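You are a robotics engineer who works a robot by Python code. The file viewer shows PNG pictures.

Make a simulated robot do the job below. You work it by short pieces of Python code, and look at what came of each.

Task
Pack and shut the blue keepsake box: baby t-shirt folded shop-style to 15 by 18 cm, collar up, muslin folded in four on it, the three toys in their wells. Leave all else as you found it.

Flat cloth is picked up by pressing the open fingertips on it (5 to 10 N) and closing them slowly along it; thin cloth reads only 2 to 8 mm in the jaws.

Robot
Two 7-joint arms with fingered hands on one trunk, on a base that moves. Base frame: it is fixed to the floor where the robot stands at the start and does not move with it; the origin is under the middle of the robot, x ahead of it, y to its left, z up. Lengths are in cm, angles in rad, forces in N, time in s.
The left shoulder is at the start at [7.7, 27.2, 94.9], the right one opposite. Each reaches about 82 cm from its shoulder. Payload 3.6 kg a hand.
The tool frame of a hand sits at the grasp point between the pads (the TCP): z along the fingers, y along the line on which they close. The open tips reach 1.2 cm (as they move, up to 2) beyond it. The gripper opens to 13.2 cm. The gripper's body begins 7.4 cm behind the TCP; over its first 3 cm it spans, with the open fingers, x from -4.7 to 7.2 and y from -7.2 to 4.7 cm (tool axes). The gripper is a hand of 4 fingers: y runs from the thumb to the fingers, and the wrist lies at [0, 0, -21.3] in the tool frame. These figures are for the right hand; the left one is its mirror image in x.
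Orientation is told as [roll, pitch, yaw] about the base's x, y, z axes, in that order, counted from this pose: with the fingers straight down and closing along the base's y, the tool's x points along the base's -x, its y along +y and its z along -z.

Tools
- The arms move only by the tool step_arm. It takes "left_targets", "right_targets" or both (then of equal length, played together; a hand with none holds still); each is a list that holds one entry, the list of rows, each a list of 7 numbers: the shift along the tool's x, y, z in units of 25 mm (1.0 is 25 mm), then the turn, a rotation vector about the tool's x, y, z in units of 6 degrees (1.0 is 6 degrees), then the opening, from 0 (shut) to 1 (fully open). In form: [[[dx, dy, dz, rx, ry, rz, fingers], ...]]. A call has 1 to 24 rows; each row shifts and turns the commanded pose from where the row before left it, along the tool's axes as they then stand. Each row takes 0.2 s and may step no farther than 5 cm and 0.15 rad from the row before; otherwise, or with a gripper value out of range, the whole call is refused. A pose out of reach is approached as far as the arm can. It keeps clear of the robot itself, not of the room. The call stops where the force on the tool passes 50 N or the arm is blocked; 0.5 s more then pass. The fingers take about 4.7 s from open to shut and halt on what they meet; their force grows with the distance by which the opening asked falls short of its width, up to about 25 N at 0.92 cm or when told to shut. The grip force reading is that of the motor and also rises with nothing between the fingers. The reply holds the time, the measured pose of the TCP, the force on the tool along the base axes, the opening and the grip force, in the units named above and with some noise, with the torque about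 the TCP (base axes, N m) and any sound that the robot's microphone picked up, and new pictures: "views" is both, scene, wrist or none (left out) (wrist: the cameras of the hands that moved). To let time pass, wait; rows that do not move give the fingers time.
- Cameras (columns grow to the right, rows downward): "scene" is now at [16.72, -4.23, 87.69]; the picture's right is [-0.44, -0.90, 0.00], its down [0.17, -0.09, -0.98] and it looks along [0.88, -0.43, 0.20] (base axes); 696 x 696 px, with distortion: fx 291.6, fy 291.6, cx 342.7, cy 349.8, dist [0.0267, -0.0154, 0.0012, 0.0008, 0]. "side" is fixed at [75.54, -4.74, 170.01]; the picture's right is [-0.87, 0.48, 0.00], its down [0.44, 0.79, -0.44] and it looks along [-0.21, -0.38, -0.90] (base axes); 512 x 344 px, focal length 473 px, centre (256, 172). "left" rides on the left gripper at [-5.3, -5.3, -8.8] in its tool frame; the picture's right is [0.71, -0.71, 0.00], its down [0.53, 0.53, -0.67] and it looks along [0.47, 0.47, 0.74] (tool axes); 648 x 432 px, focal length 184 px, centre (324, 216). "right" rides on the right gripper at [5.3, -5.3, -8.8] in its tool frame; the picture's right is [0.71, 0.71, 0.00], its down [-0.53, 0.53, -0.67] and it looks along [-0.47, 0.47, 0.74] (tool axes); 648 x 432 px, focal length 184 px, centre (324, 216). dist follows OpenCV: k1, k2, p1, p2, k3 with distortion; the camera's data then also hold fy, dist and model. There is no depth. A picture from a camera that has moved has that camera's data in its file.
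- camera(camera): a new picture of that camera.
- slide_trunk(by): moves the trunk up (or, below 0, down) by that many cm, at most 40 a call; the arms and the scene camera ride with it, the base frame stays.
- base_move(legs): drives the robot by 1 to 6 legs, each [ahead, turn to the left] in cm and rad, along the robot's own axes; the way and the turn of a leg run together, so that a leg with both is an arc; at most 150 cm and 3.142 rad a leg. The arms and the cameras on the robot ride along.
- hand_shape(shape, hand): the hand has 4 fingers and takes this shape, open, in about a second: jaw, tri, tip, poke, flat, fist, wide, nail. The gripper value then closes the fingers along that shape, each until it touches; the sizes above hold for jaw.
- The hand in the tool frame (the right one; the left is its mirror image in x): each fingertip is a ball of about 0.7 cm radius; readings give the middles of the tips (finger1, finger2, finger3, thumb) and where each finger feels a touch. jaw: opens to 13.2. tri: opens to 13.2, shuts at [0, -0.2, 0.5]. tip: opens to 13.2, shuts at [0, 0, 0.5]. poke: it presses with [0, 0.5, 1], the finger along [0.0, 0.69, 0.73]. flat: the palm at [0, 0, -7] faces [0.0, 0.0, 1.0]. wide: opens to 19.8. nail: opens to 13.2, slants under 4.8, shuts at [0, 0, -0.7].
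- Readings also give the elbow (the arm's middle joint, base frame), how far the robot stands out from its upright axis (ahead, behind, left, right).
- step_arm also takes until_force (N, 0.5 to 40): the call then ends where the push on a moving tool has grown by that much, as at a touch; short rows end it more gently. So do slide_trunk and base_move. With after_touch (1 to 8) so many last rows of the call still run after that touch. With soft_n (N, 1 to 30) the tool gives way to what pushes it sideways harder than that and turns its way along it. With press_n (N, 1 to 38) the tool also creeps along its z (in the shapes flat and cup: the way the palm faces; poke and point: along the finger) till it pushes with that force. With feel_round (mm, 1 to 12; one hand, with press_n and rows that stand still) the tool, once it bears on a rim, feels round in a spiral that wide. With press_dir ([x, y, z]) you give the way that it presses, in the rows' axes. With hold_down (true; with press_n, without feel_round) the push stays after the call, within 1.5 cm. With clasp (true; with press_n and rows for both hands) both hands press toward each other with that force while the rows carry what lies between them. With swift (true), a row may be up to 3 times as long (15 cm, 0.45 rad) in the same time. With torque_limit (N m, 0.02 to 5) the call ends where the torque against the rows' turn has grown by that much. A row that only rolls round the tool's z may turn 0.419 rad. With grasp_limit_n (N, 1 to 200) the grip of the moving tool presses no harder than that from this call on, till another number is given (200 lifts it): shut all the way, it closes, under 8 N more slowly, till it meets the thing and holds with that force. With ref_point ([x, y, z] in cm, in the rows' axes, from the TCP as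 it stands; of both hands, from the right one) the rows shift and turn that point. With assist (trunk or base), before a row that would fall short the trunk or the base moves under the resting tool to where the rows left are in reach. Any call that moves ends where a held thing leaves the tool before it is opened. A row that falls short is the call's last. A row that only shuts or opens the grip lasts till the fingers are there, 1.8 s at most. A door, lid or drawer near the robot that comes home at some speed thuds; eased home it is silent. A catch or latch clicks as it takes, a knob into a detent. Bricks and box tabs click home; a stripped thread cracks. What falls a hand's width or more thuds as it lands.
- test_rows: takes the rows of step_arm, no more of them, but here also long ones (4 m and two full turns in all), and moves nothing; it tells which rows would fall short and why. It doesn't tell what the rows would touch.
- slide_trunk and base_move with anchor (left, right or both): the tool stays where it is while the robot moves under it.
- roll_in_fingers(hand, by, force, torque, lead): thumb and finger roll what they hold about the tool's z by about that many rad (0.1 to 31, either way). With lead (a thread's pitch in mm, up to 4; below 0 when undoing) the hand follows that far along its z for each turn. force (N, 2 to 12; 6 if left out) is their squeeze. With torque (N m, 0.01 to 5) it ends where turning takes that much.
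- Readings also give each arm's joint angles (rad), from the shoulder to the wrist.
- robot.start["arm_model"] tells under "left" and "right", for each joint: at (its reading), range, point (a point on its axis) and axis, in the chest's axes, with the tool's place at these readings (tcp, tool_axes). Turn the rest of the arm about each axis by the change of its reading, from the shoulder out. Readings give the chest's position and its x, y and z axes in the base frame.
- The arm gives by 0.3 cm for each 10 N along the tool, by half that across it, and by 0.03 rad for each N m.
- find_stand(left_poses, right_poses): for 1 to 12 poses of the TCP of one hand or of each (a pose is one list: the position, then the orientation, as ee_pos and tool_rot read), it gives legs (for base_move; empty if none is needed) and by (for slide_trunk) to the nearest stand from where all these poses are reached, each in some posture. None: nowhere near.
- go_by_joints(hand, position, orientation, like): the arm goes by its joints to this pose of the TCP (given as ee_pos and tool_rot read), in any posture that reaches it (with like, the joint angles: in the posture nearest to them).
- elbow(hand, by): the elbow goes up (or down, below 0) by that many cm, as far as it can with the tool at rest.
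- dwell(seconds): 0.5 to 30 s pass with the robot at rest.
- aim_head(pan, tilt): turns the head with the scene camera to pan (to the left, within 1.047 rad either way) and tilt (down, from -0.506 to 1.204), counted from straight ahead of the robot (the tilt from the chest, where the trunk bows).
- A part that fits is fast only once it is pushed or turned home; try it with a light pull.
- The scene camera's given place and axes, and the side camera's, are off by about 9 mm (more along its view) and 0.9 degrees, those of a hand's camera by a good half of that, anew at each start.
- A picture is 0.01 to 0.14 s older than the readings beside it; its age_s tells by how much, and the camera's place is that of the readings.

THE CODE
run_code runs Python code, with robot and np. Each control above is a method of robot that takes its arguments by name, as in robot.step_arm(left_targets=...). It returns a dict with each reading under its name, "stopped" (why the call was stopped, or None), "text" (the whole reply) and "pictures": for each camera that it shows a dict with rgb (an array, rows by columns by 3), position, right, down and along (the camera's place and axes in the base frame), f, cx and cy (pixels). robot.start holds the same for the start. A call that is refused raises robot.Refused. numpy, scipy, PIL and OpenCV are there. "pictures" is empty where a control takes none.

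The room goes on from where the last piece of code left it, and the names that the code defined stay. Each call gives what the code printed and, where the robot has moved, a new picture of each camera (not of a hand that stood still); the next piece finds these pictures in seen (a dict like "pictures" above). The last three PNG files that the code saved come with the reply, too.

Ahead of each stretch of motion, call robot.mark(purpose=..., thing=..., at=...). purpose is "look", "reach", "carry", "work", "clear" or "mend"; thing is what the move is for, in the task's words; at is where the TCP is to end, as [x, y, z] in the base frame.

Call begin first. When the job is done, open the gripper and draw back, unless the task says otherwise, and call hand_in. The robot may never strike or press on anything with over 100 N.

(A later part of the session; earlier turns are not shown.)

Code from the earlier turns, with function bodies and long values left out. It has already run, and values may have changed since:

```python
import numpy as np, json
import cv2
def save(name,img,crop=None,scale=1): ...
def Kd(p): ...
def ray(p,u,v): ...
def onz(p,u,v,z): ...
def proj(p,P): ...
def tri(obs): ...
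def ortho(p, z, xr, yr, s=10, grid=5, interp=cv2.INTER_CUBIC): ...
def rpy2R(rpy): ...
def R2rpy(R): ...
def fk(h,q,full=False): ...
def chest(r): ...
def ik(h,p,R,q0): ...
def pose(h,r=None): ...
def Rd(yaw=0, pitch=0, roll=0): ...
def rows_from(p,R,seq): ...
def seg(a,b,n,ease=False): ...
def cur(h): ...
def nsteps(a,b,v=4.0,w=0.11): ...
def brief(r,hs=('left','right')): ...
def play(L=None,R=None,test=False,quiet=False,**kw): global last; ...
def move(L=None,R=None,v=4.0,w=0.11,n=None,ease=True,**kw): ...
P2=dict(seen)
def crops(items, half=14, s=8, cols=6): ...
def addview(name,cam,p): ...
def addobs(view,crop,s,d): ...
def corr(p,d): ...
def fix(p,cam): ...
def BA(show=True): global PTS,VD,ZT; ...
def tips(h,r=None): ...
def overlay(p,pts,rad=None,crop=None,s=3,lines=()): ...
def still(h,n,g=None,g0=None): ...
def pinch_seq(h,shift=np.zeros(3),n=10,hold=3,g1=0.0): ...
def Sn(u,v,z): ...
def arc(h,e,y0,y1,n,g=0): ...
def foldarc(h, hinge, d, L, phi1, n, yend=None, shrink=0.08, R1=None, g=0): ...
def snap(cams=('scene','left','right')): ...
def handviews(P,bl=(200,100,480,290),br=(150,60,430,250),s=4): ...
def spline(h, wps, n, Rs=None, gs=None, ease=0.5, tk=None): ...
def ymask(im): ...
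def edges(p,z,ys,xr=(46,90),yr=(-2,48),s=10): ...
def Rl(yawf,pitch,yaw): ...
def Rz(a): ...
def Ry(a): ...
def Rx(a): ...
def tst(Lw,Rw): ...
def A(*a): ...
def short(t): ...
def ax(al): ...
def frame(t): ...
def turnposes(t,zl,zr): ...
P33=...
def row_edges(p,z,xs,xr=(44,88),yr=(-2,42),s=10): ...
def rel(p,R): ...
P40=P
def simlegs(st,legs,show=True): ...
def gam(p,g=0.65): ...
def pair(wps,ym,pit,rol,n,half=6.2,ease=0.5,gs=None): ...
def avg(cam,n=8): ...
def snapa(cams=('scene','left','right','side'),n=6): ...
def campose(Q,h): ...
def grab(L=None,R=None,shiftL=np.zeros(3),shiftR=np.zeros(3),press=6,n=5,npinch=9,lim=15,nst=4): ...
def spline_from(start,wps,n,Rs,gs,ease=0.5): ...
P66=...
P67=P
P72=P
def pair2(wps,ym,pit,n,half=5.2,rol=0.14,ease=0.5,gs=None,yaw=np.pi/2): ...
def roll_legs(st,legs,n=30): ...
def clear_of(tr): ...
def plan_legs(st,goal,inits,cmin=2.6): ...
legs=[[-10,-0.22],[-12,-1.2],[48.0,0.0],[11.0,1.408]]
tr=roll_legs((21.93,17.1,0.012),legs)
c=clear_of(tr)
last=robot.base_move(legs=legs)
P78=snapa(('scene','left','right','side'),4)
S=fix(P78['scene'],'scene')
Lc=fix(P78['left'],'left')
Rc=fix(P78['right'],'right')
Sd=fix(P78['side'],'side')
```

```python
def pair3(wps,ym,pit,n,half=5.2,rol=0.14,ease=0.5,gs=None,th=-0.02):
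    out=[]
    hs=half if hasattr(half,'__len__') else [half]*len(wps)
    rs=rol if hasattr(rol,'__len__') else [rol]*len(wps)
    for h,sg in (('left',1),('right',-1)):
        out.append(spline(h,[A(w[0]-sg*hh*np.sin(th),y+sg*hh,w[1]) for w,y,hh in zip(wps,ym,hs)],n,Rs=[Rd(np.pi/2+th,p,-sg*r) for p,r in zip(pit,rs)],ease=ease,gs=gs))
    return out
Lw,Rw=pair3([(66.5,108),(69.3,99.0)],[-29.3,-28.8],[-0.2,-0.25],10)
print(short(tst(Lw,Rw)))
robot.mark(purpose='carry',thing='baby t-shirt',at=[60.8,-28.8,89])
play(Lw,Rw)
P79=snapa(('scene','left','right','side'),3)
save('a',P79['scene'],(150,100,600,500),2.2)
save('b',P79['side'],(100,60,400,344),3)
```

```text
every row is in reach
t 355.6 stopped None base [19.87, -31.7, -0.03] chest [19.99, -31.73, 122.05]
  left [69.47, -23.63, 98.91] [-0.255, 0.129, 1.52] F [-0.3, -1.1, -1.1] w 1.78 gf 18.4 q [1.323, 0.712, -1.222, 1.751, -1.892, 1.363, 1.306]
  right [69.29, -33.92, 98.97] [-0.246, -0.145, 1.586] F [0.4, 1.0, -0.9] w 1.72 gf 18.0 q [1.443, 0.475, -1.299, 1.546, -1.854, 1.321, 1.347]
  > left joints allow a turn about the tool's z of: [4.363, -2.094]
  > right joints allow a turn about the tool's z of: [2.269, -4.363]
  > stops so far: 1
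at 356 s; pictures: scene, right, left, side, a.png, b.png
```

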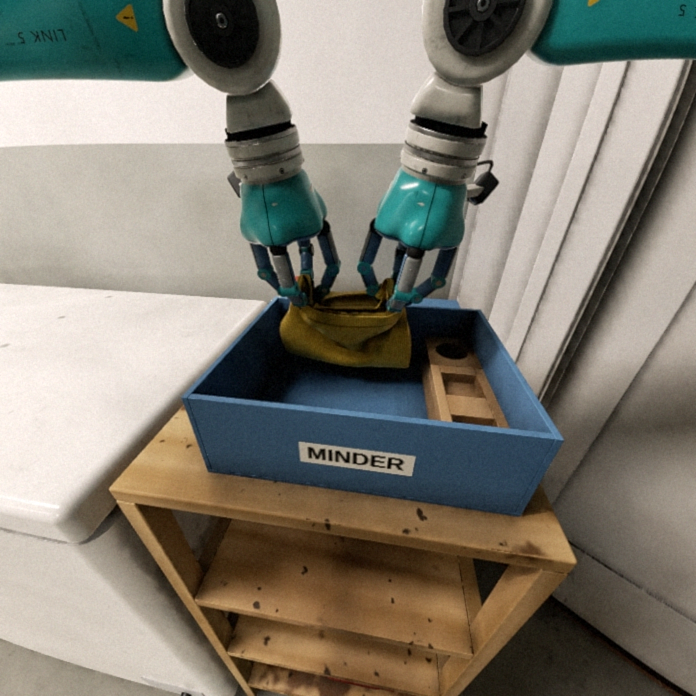

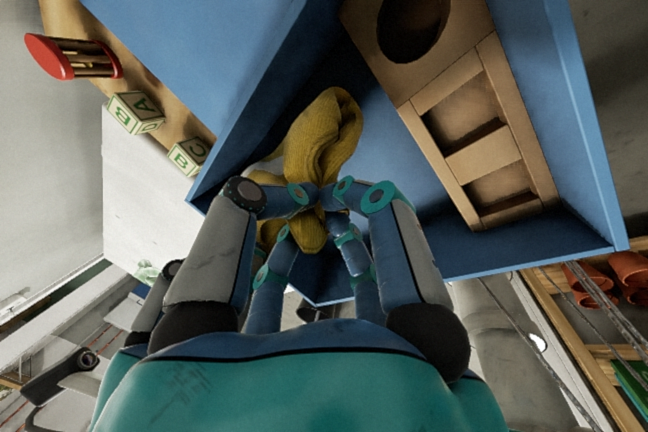

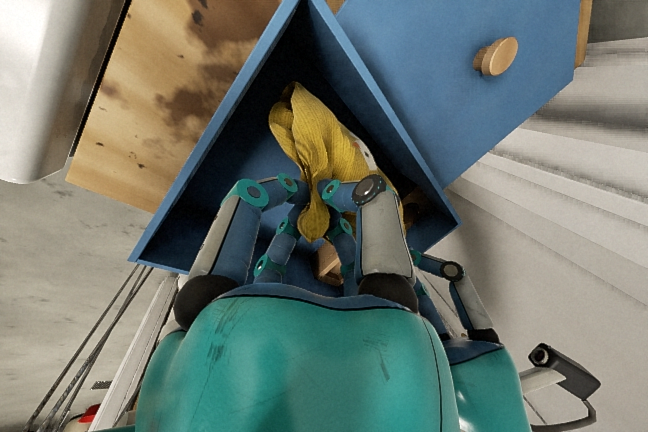

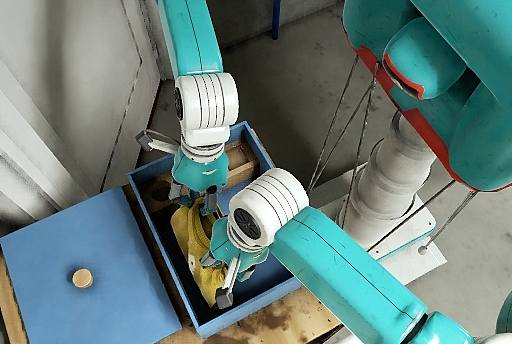

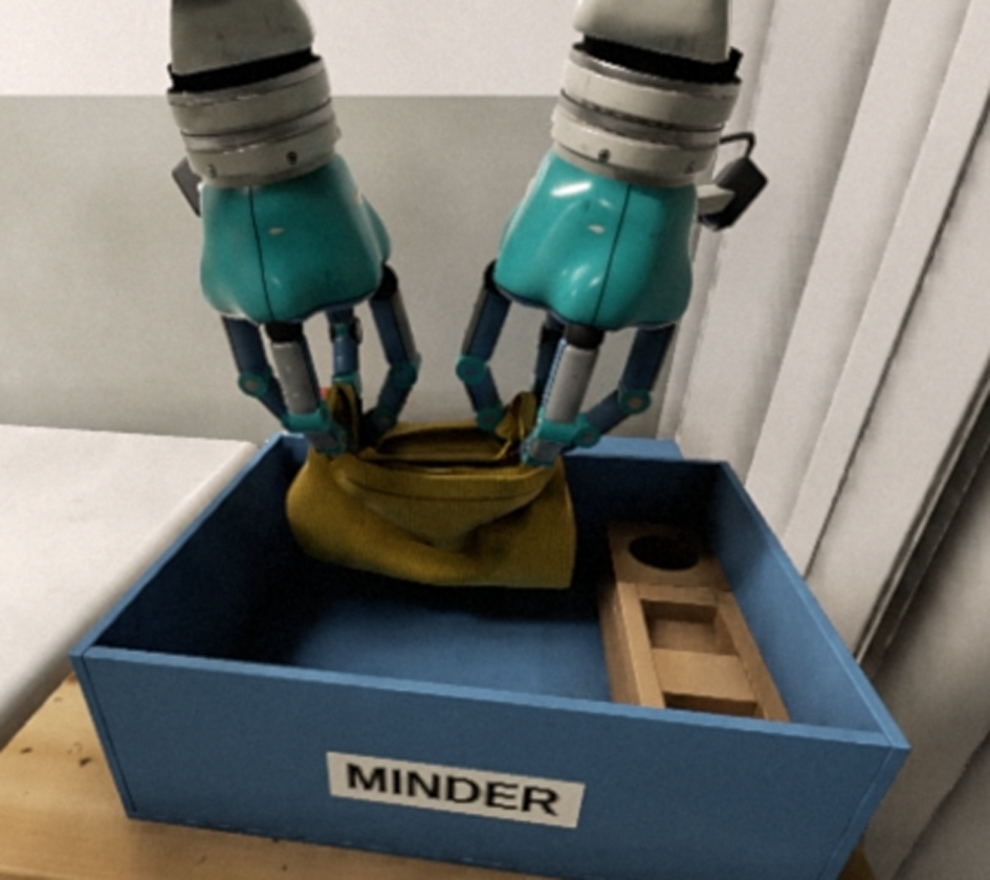

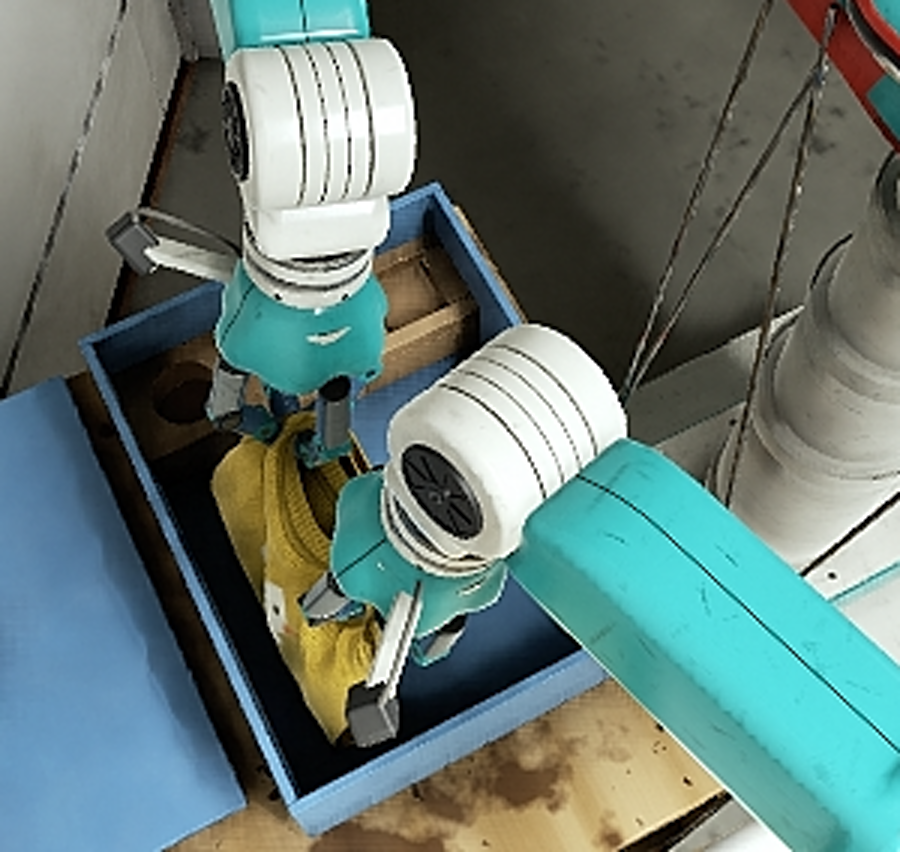

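```python
Lw,Rw=pair3([(68.8,96.8),(65.3,94.3),(62.4,91.2),(60.9,88.6)],[-28.8]*4,[-0.24,-0.17,-0.08,0.0],11,half=5.2,rol=[0.14,0.14,0.13,0.12])
print(short(tst(Lw,Rw)))
play(Lw,Rw,until_force=8)
P80=snapa(('scene','left','right','side'),3)
save('a',P80['scene'],(150,100,600,500),2.2)
save('b',P80['side'],(100,60,400,344),3)
save('c',np.vstack([gam(P80['left'],0.6),gam(P80['right'],0.6)]) if not isinstance(gam(P80['left'],0.6),dict) else np.vstack([gam(P80['left'],0.6)['rgb'],gam(P80['right'],0.6)['rgb']]),None,1.3)
```

```text
every row is in reach
t 363.3 stopped None base [19.87, -31.7, -0.03] chest [19.98, -31.75, 122.05]
  left [60.99, -23.57, 88.68] [-0.007, 0.122, 1.548] F [0.0, -1.1, -0.2] w 1.78 gf 18.2 q [1.143, 0.656, -1.306, 1.789, -1.868, 1.337, 1.353]
  right [60.8, -34.03, 88.56] [-0.002, -0.118, 1.553] F [-0.1, 1.0, -0.5] w 1.72 gf 17.5 q [1.265, 0.415, -1.382, 1.588, -1.824, 1.304, 1.407]
  > left joints allow a turn about the tool's z of: [4.363, -2.094]
  > right joints allow a turn about the tool's z of: [2.094, -4.363]
  > stops so far: 1
at 364 s; pictures: scene, right, left, side, a.png, b.png, c.png
```

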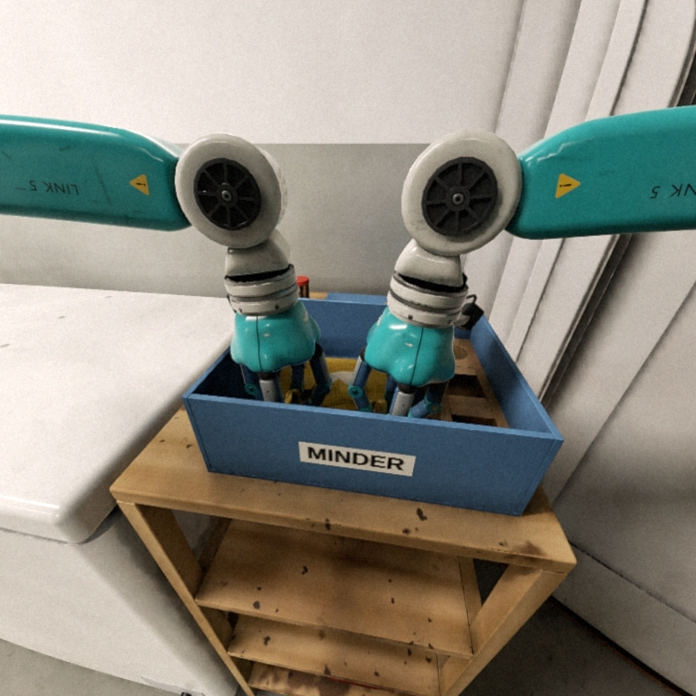

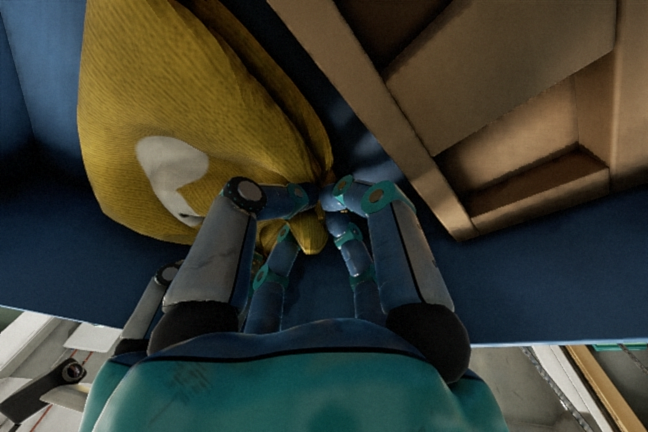

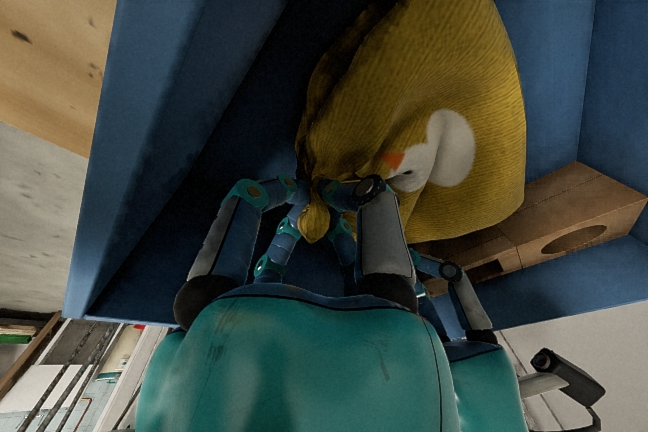

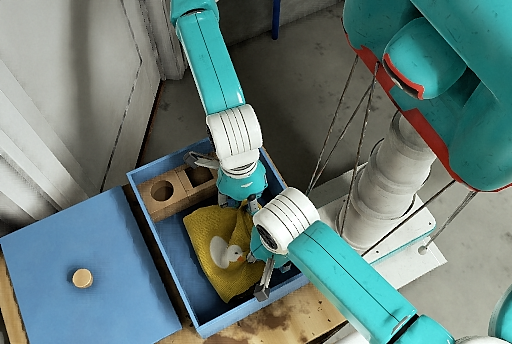

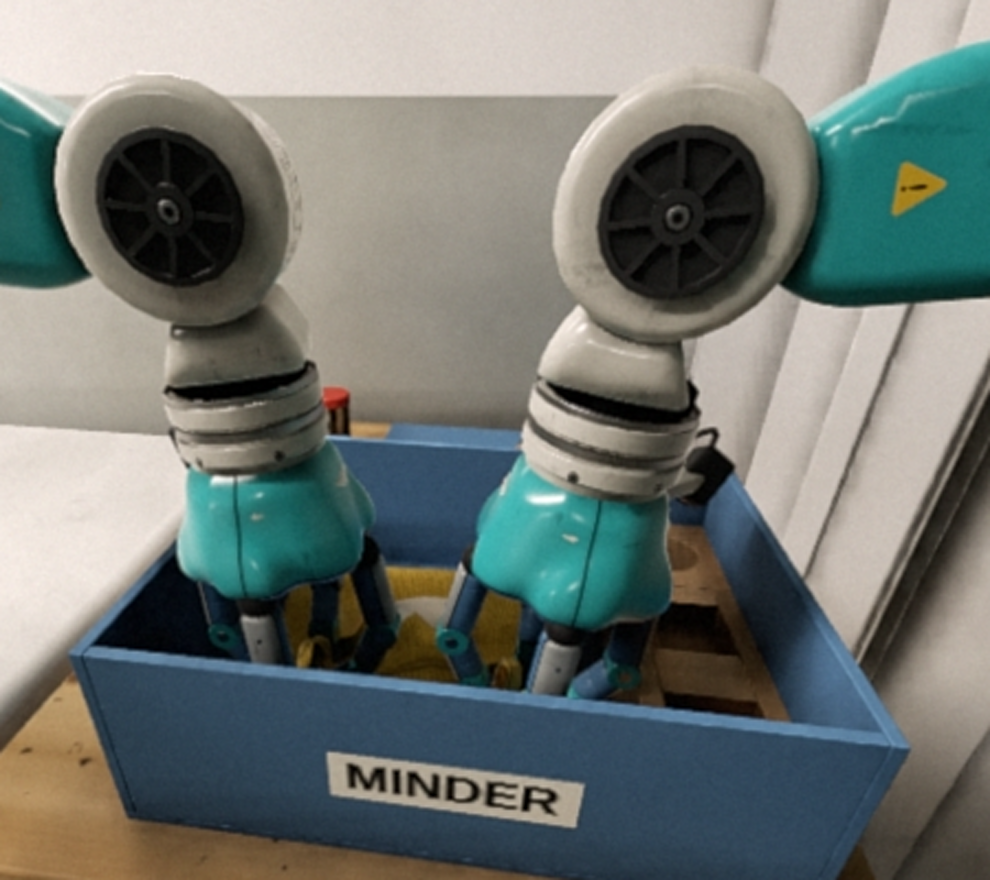

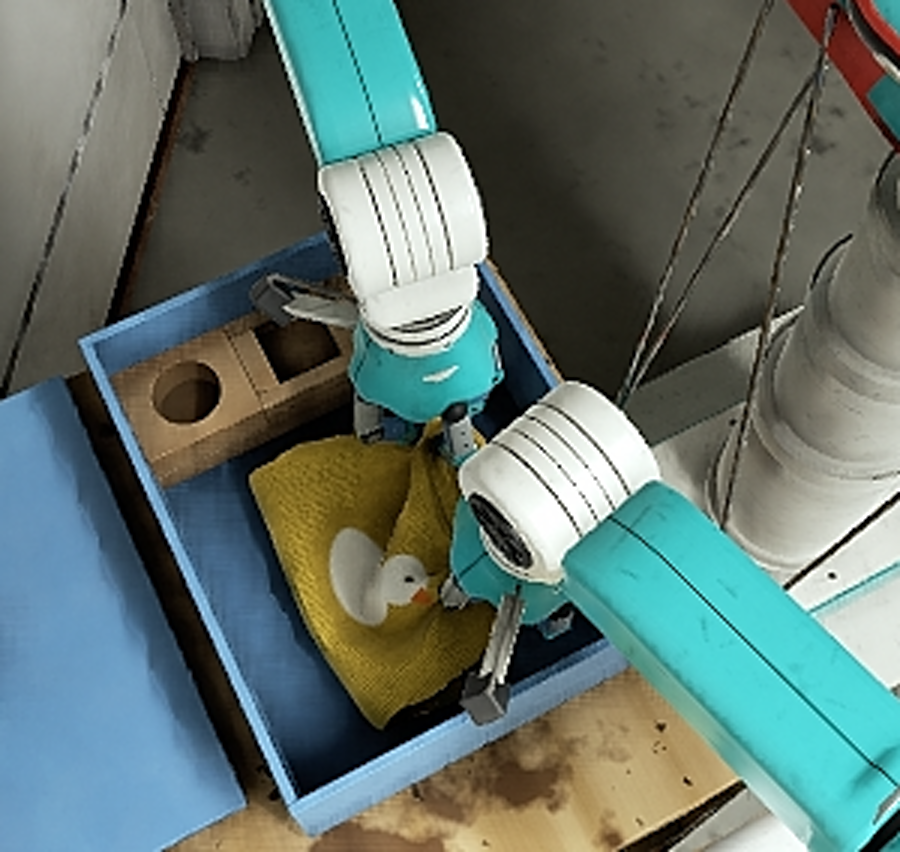

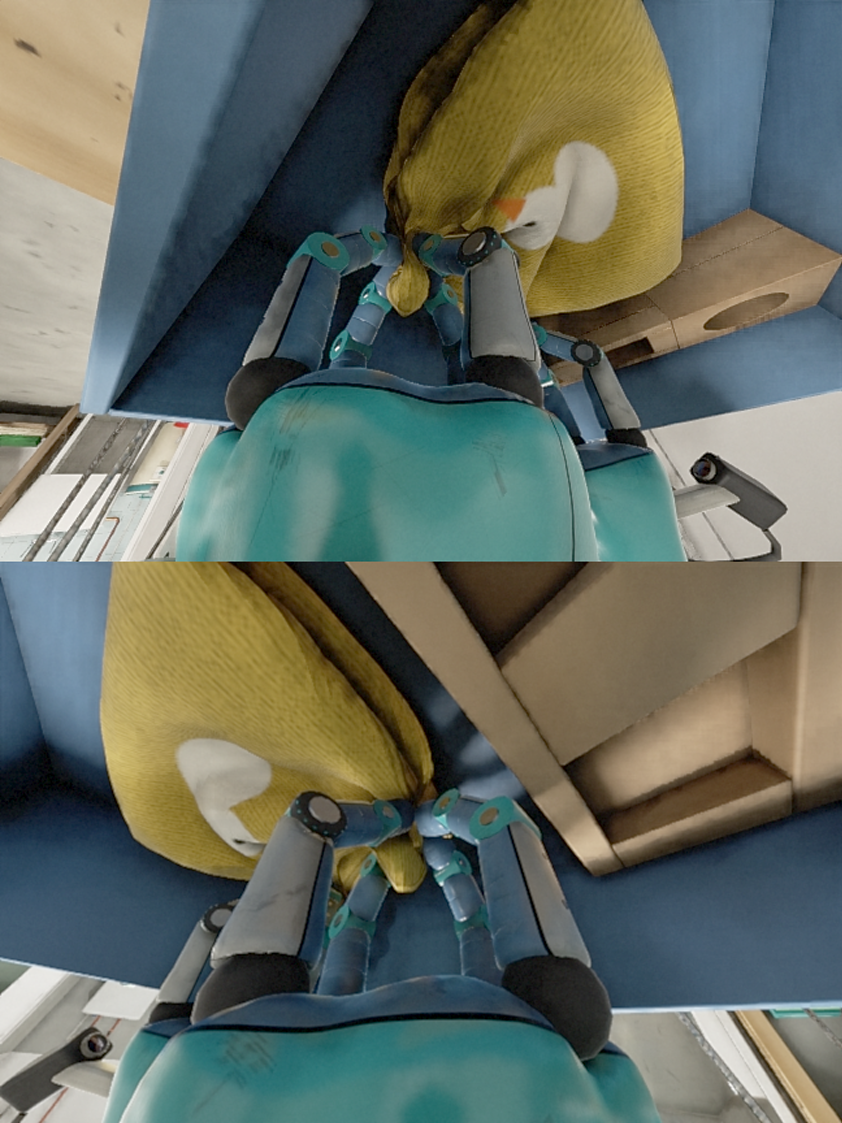

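```python
robot.mark(purpose='clear',thing='baby t-shirt',at=[63,-28.8,102])
pl,Rl,_=cur('left');pr,Rr,_=cur('right')
Lw=[(pl,Rl,g) for g in (0.14,0.19,0.24,0.24)];Rw=[(pr,Rr,g) for g in (0.14,0.19,0.24,0.24)]
play(Lw,Rw,grasp_limit_n=18)
Lw,Rw=pair3([(61.2,92.5),(61.8,97.5),(62.5,103)],[-28.8]*3,[0,0,-0.05],8,half=[5.3,5.8,8.5],rol=[0.12,0.12,0.1],gs=[0.27,0.3,0.3])
play(Lw,Rw)
P81=snapa(('scene','left','right','side'),6)
save('a',P81['side'],(100,60,400,344),3)
def g_(p,g=0.6):
    r=gam(p,g); return r['rgb'] if isinstance(r,dict) else r
save('b',np.vstack([g_(P81['left']),g_(P81['right'])]),None,1.3)
save('c',np.hstack([ortho(fix(gam(P81[k],0.6),k),87,(52,80),(-42,-14),16,grid=2) for k in ('left','right')]))
```

```text
t 365.2 stopped None base [19.87, -31.7, -0.03] chest [19.97, -31.73, 122.05]
  left [61.0, -23.53, 88.7] [-0.007, 0.122, 1.548] F [-0.2, -0.1, -0.2] w 3.08 gf 0.0 q [1.145, 0.656, -1.306, 1.789, -1.868, 1.337, 1.354]
  right [60.78, -34.0, 88.58] [-0.002, -0.118, 1.553] F [-0.1, 1.0, -0.3] w 3.04 gf 0.0 q [1.265, 0.415, -1.382, 1.588, -1.824, 1.306, 1.407]
  > left_mean force: [-0.1, -0.37, -0.32]
  > right_mean force: [-0.1, 0.43, -0.53]
  > right_touch: [[4.87, -0.02, -2.06], -, -, -]
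  > left joints allow a turn about the tool's z of: [4.363, -2.094]
  > right joints allow a turn about the tool's z of: [2.094, -4.363]
  > stops so far: 1
t 367.2 stopped None base [19.87, -31.7, -0.03] chest [19.96, -31.71, 122.05]
  left [62.7, -20.24, 102.95] [-0.05, 0.101, 1.545] F [-0.1, -0.1, -0.4] w 3.9 gf 0.0 q [1.339, 0.827, -1.129, 1.911, -1.625, 1.536, 1.344]
  right [62.38, -37.31, 103.01] [-0.045, -0.096, 1.555] F [0.1, -0.3, -0.6] w 3.8 gf 0.1 q [1.464, 0.59, -1.213, 1.737, -1.618, 1.508, 1.415]
  > left joints allow a turn about the tool's z of: [4.363, -1.571]
  > right joints allow a turn about the tool's z of: [1.571, -4.363]
  > stops so far: 1
at 367 s; pictures: scene, right, left, side, a.png, b.png, c.png
```

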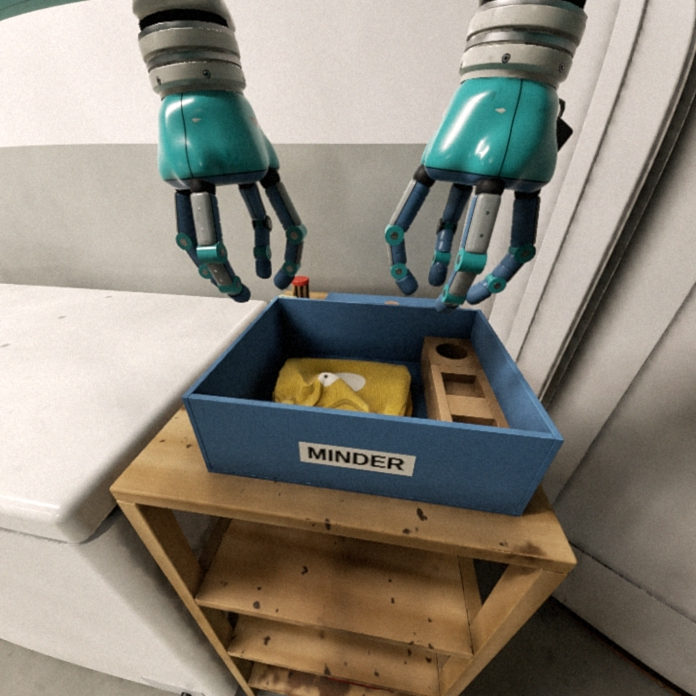

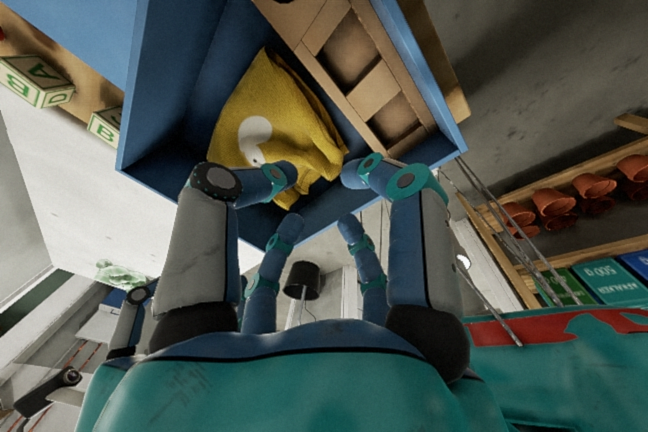

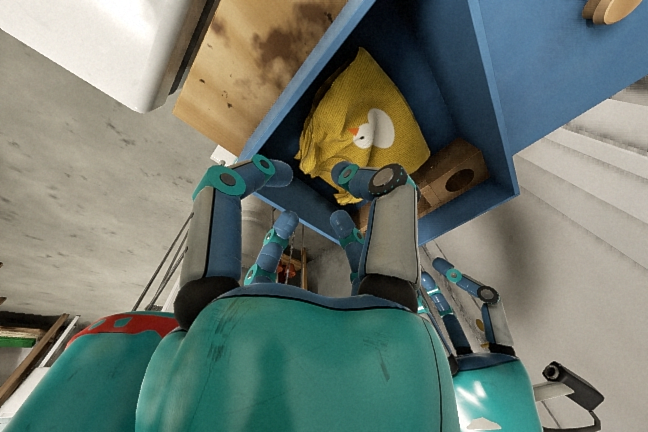

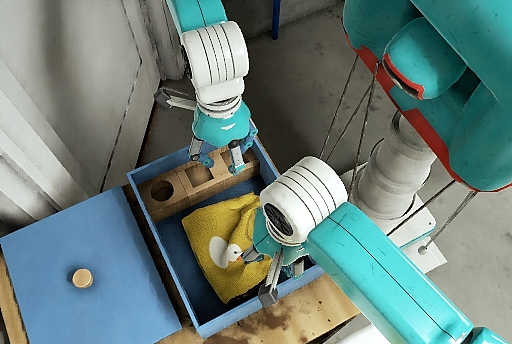

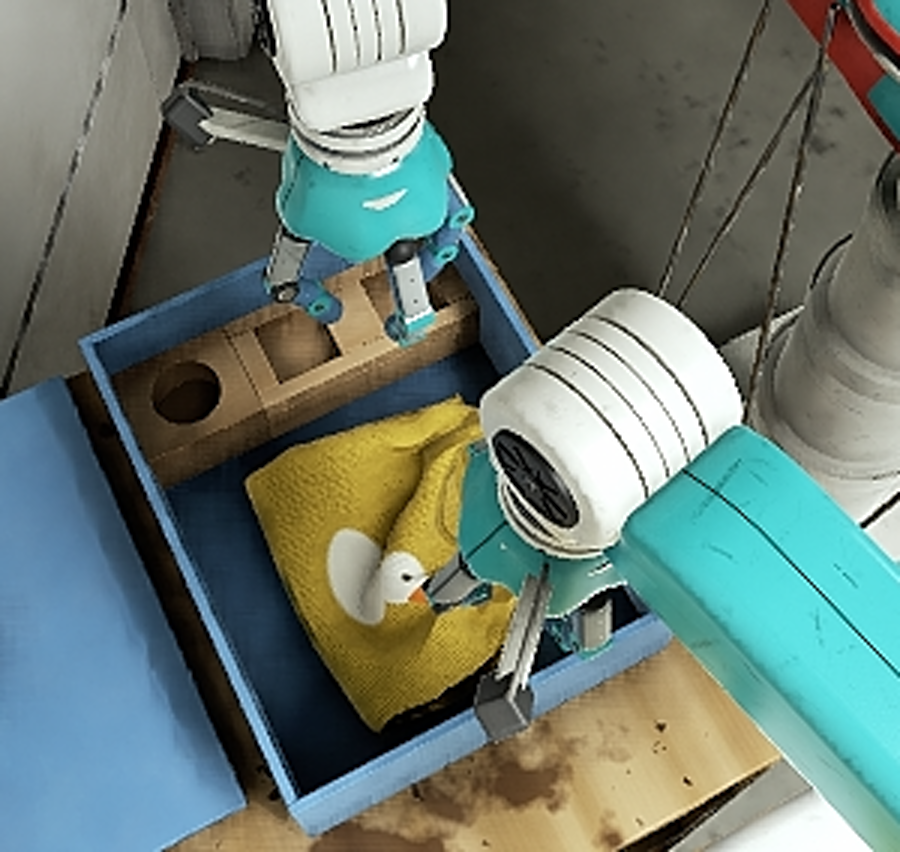

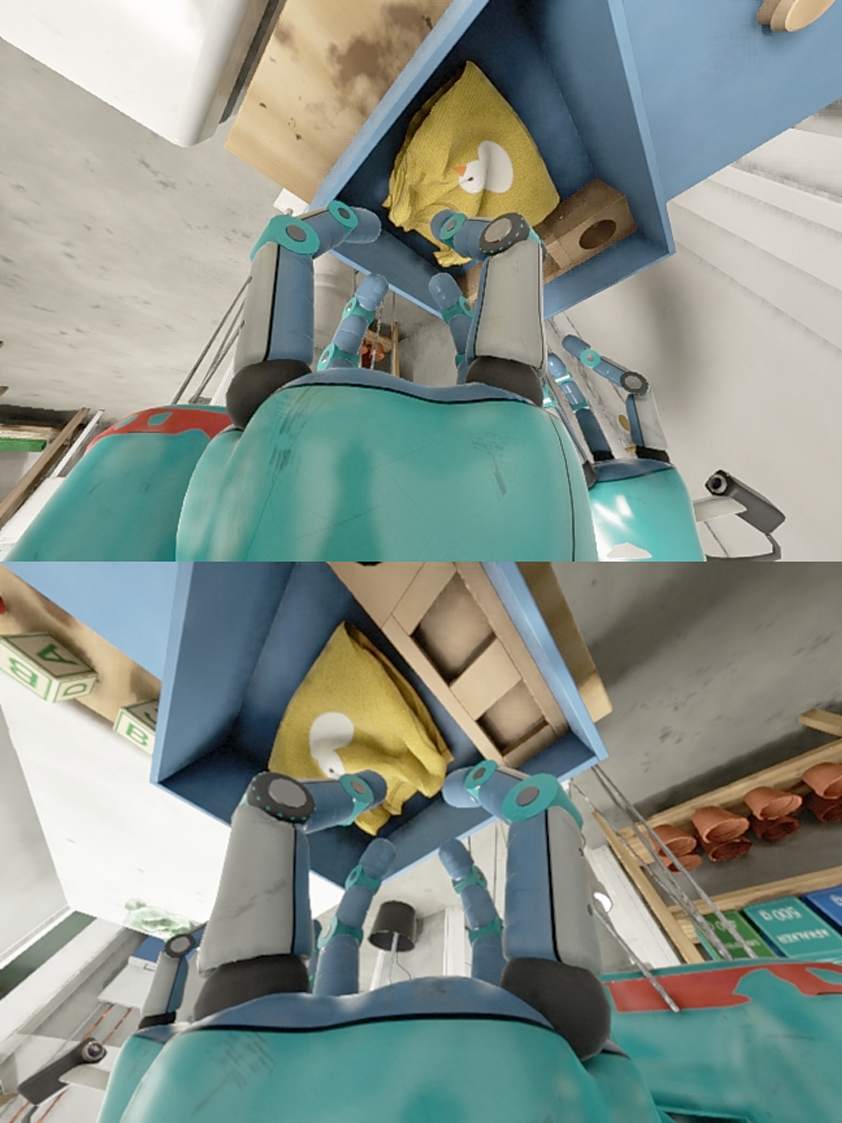

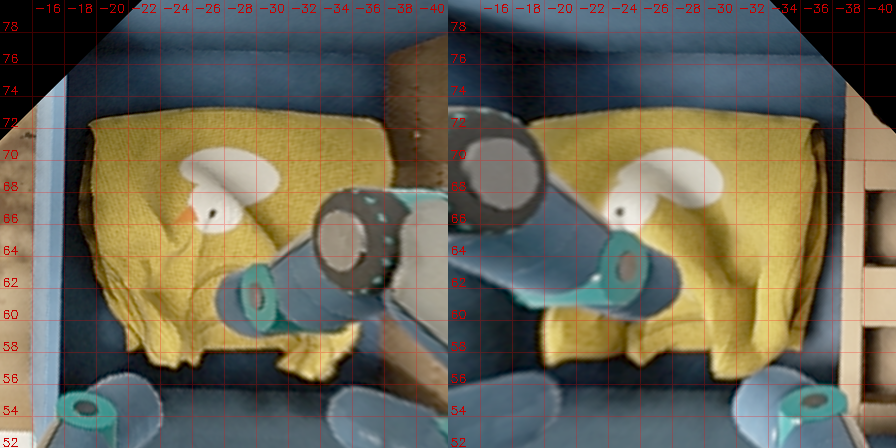

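```python
S=fix(P81['scene'],'scene');Lc=fix(P81['left'],'left');Rc=fix(P81['right'],'right');Sd=fix(P81['side'],'side')
print('L crease',tri([(Lc,361,48),(Sd,225.5,303),(S,287,360)]))
print('R crease',tri([(Rc,266,47),(Sd,182,219),(S,407,366),(Lc,430,155)]))
save('a',g_(P81['left'],0.5),(270,30,450,220),5)
save('b',g_(P81['right'],0.5),(190,30,370,220),5)
save('c',g_(P81['scene'],0.6),(250,330,450,430),5)
```

```text
L crease (array([ 72.34, -19.56,  87.21]), [0.16, 0.1, 0.15])
R crease (array([ 72.33, -37.02,  87.54]), [0.3, 0.29, 0.17, 0.18])
at 367 s; pictures: a.png, b.png, c.png
```

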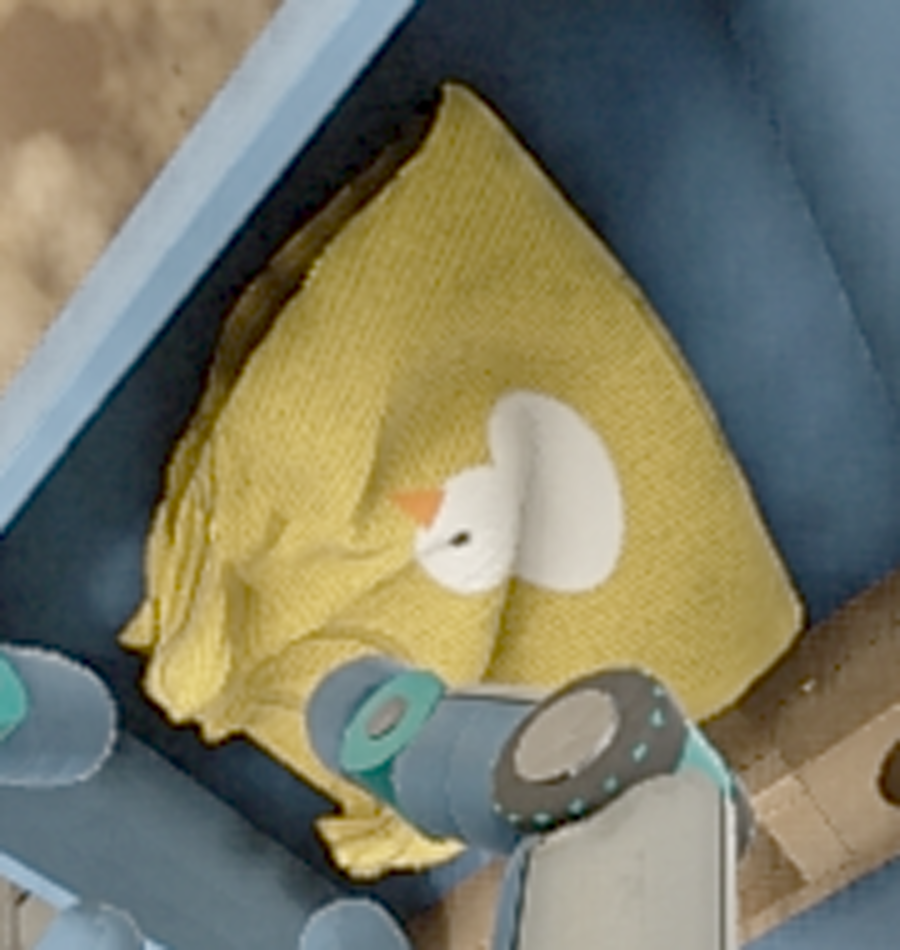

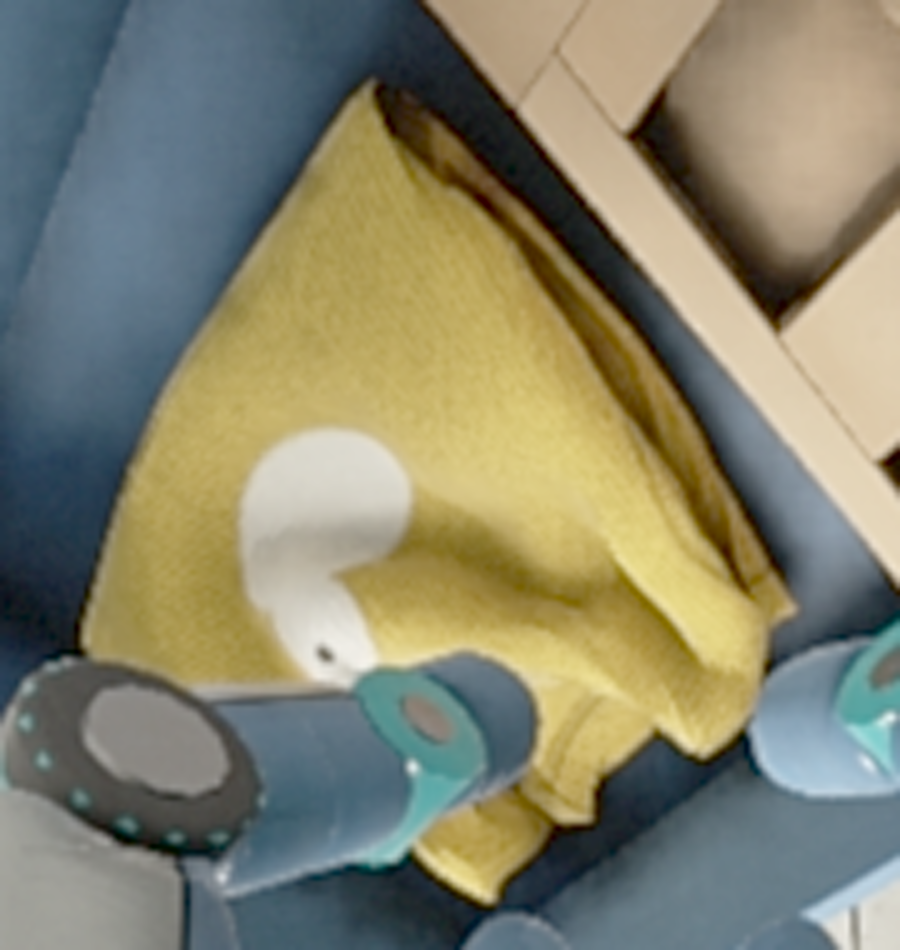

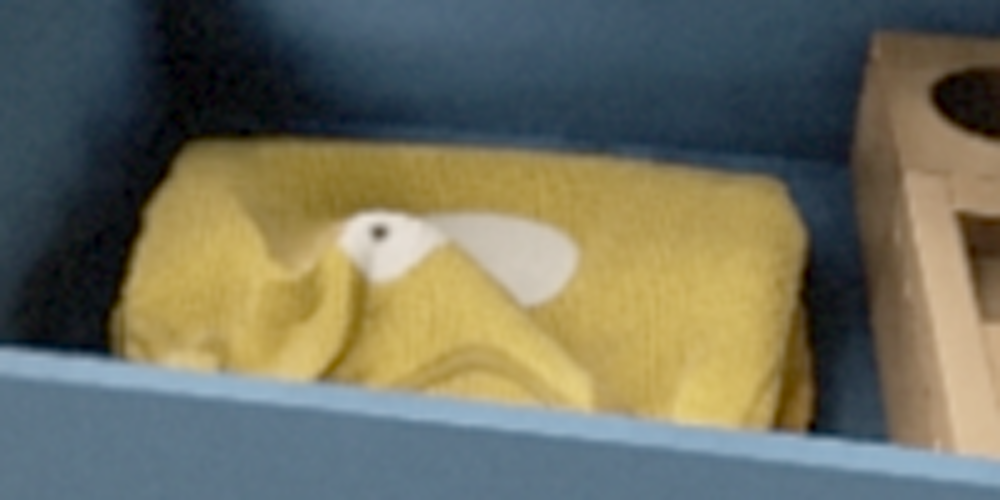

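```python
names=[k for k in globals() if k[0]=='P' and k[1:].isdigit()]
names.sort(key=lambda s:int(s[1:]))
ims=[]
for k in names:
    P=globals()[k]
    if isinstance(P,dict) and 'scene' in P and isinstance(P['scene'],dict):
        im=cv2.resize(np.ascontiguousarray(P['scene']['rgb'][170:560,120:600]),(200,162),interpolation=cv2.INTER_AREA)
        cv2.putText(im,k,(2,14),0,0.5,(255,0,0),2); ims.append(im)
print(len(ims))
def sheet(ims,nc):
    while len(ims)%nc: ims=ims+[np.zeros_like(ims[0])]
    return np.vstack([np.hstack(ims[i:i+nc]) for i in range(0,len(ims),nc)])
save('a',sheet(ims[:42],7)); save('b',sheet(ims[42:],7))
```

```text
82
at 367 s; pictures: a.png, b.png
```

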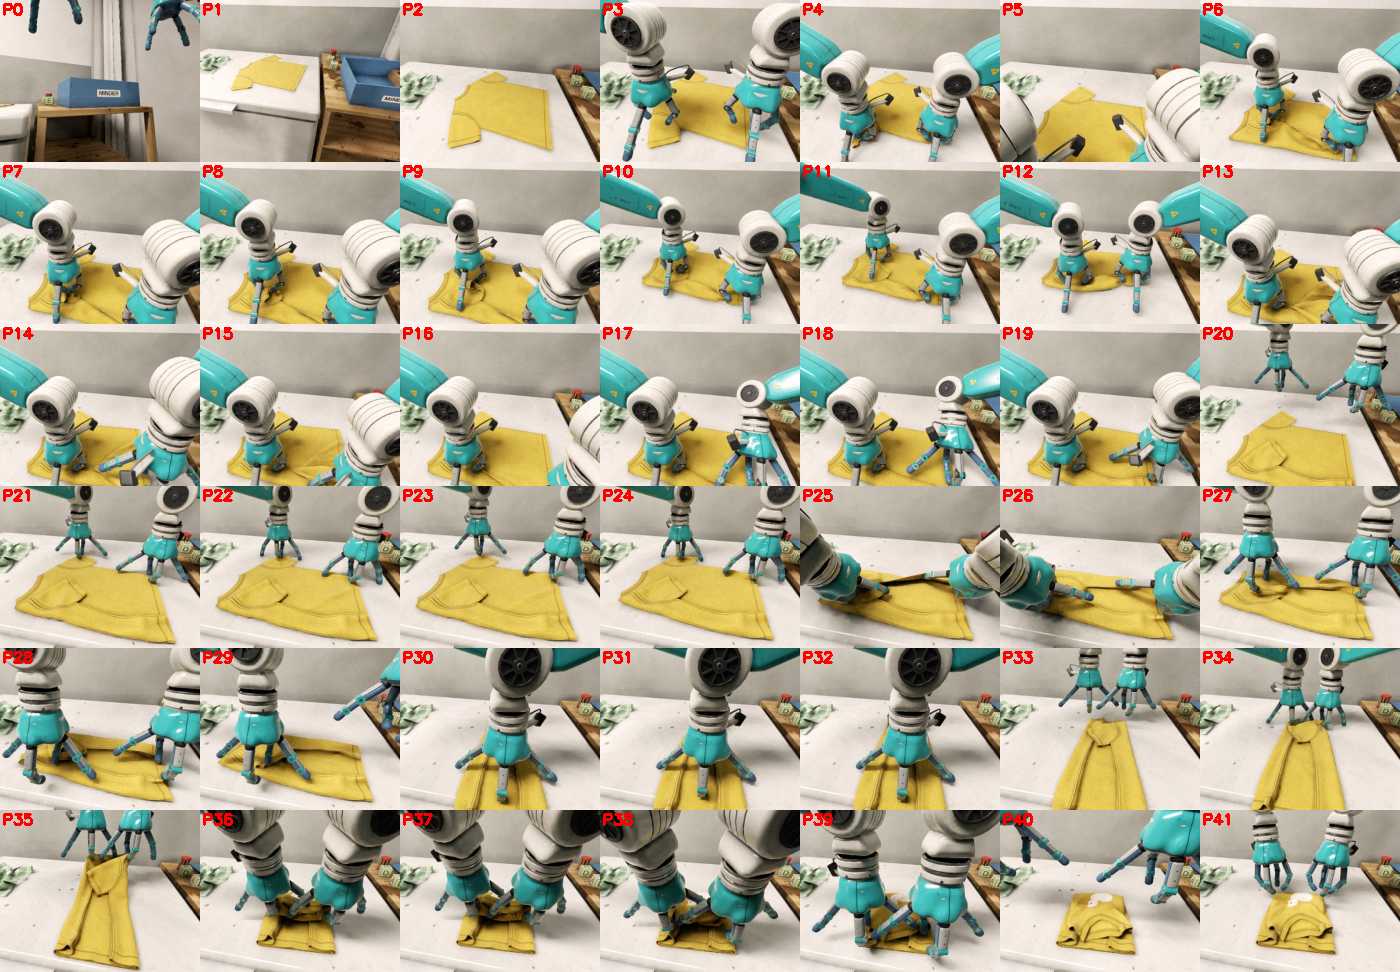

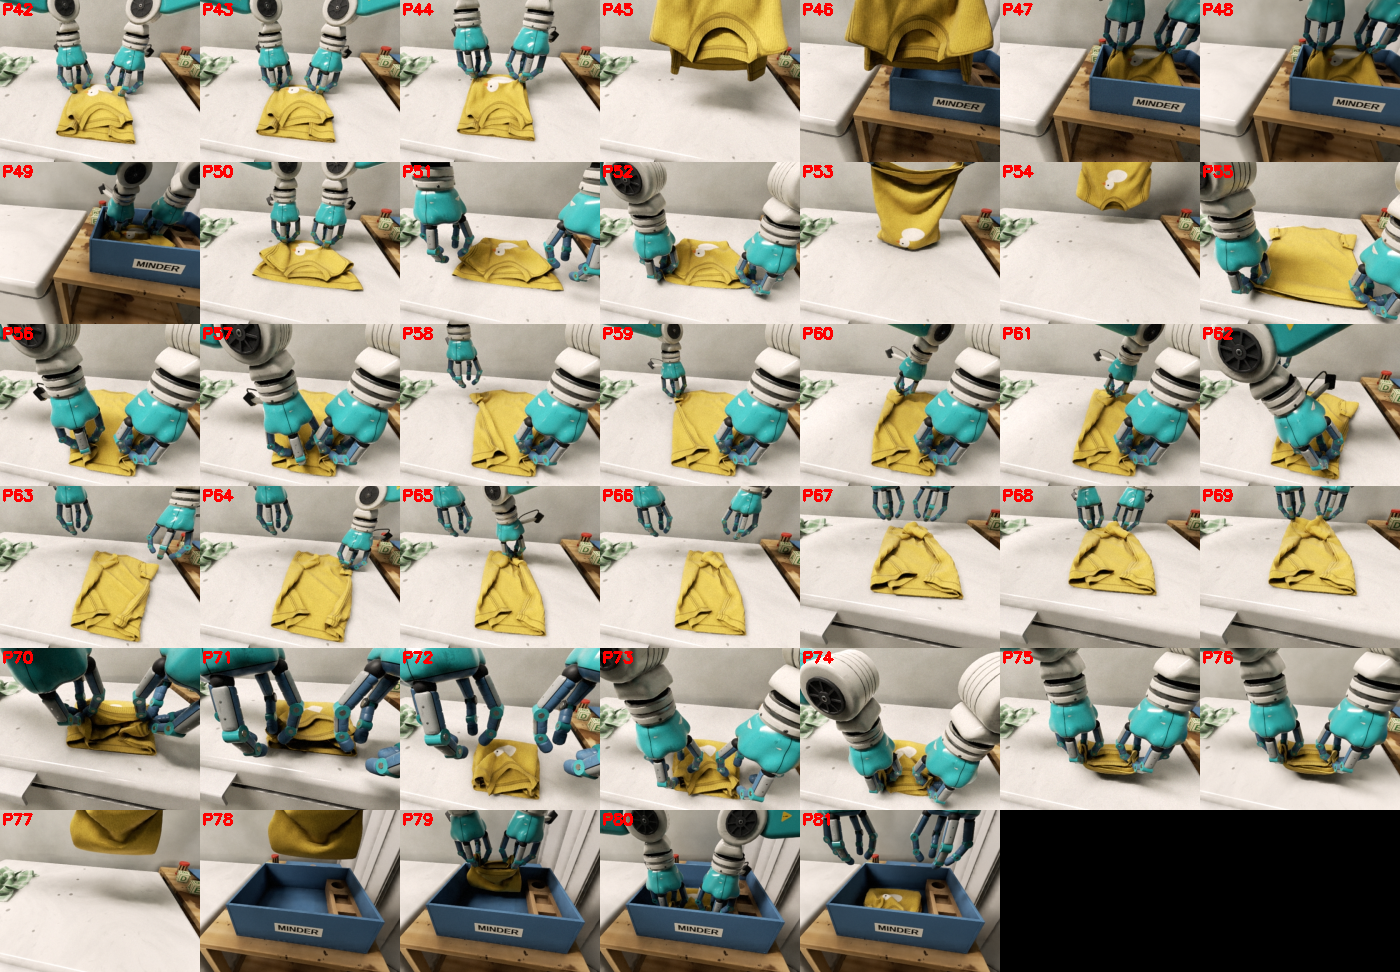

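```python
a=ortho(fix(P2['scene'],'scene'),85.2,(50,100),(-3,47),9)
b=ortho(fix(P33['scene'],'scene'),85.7,(50,100),(-3,47),9)
c=ortho(fix(P66['scene'],'scene'),85.7,(50,100),(-3,47),9)
d=ortho(fix(P40['scene'],'scene'),86.2,(50,100),(-3,47),9)
e=ortho(fix(P72['scene'],'scene'),86.2,(50,100),(-3,47),9)
f=ortho(fix(P67['scene'],'scene'),85.7,(50,100),(-3,47),9)
save('a',np.vstack([np.hstack([a,b,c]),np.hstack([d,e,f])]))
```

```text
at 367 s; pictures: a.png
```

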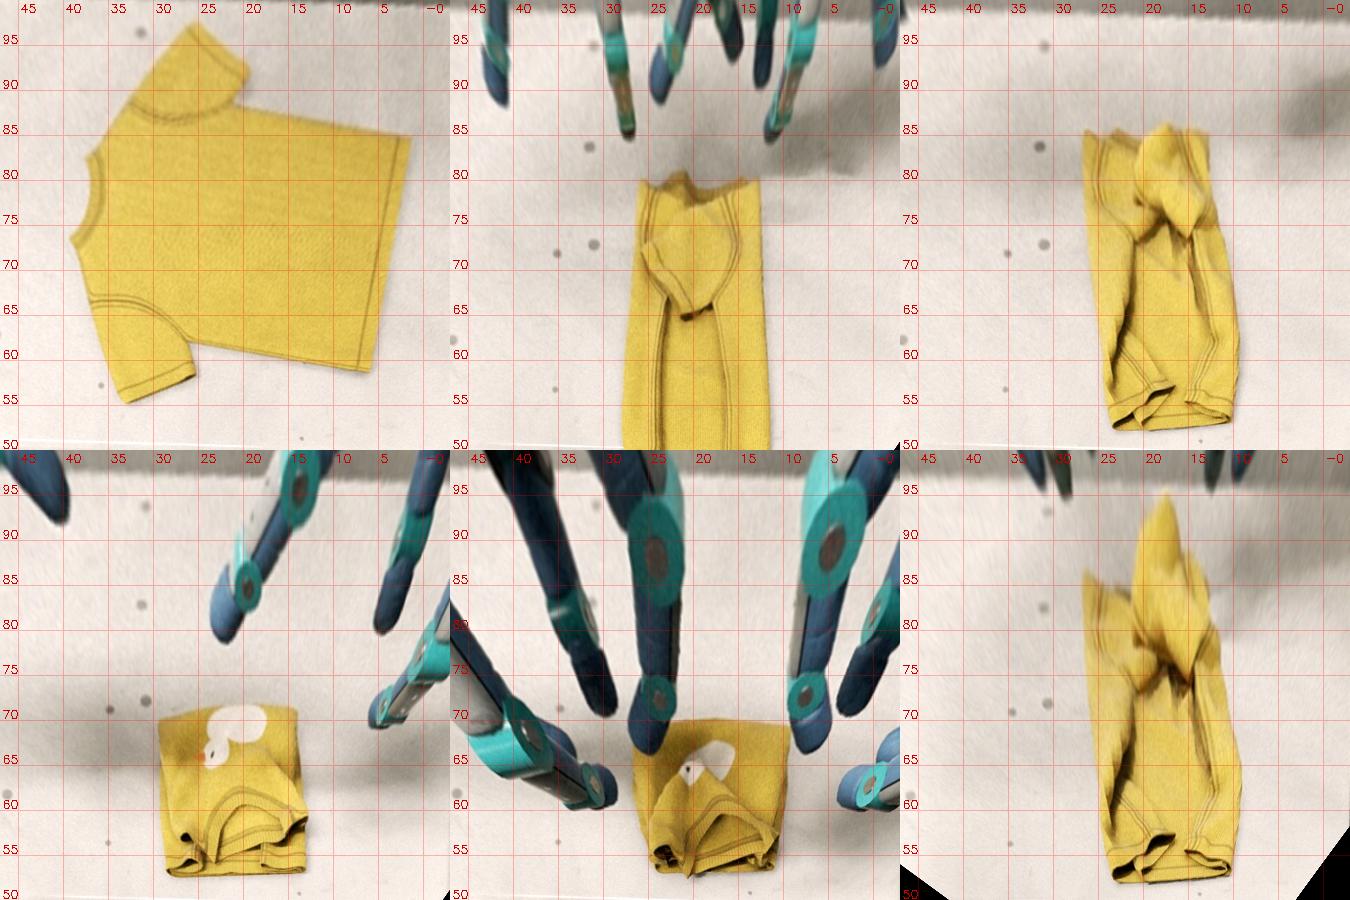

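```python
def tcp_for_tip(T,R,g,k):
    r=0.7+6.6*g
    loc={0:[r,0,0.5],1:[0,r,0.5],2:[-r,0,0.5],3:[0,-r,0.5]}[k]
    return np.array(T,float)-R@np.array(loc)
yw=np.pi/2-0.02
R1=Rd(yw,0.03,-0.15); g=0.38
p1=tcp_for_tip([70.9,-37.4,89.2],R1,g,0); print(p1,p1+R1@A(-3.2,0,0.5))
Rw=spline('right',[A(68.5,-34.0,99),p1+A(0,0.4,4),p1],10,Rs=[Rd(yw,0,-0.05),R1,R1],gs=[0.36,g,g])
Lw=spline('left',[A(61,-12,106),A(58,-5,108)],10,Rs=[Rd(yw,-0.05,-0.1),Rd(yw,-0.05,-0.1)],gs=[0.3,0.3])
print(short(tst(Lw,Rw)))
robot.mark(purpose='reach',thing='baby t-shirt',at=p1.round(1).tolist())
play(Lw,Rw)
P82=snapa(('scene','left','right','side'),4)
save('a',P82['side'],(100,100,360,344),4)
save('b',g_(P82['right'],0.6),None,1.6)
```

```text
[ 70.96 -34.15  89.21] [ 71.   -31.07  88.24]
every row is in reach
t 369.7 stopped None base [19.87, -31.7, -0.03] chest [19.97, -31.74, 122.1]
  left [57.96, -5.07, 108.04] [-0.051, 0.098, 1.545] F [-0.1, -0.2, -0.5] w 3.9 gf 0.1 q [1.222, 1.374, -0.965, 2.19, -1.403, 1.524, 1.11]
  right [70.97, -34.16, 89.22] [0.024, 0.148, 1.56] F [0.6, -0.2, -0.3] w 4.76 gf 0.0 q [1.436, 0.068, -1.428, 0.773, -1.695, 1.477, 0.97]
  > left joints allow a turn about the tool's z of: [4.014, -1.92]
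  > right joints allow a turn about the tool's z of: [2.094, -3.84]
  > stops so far: 1
at 370 s; pictures: scene, right, left, side, a.png, b.png
```

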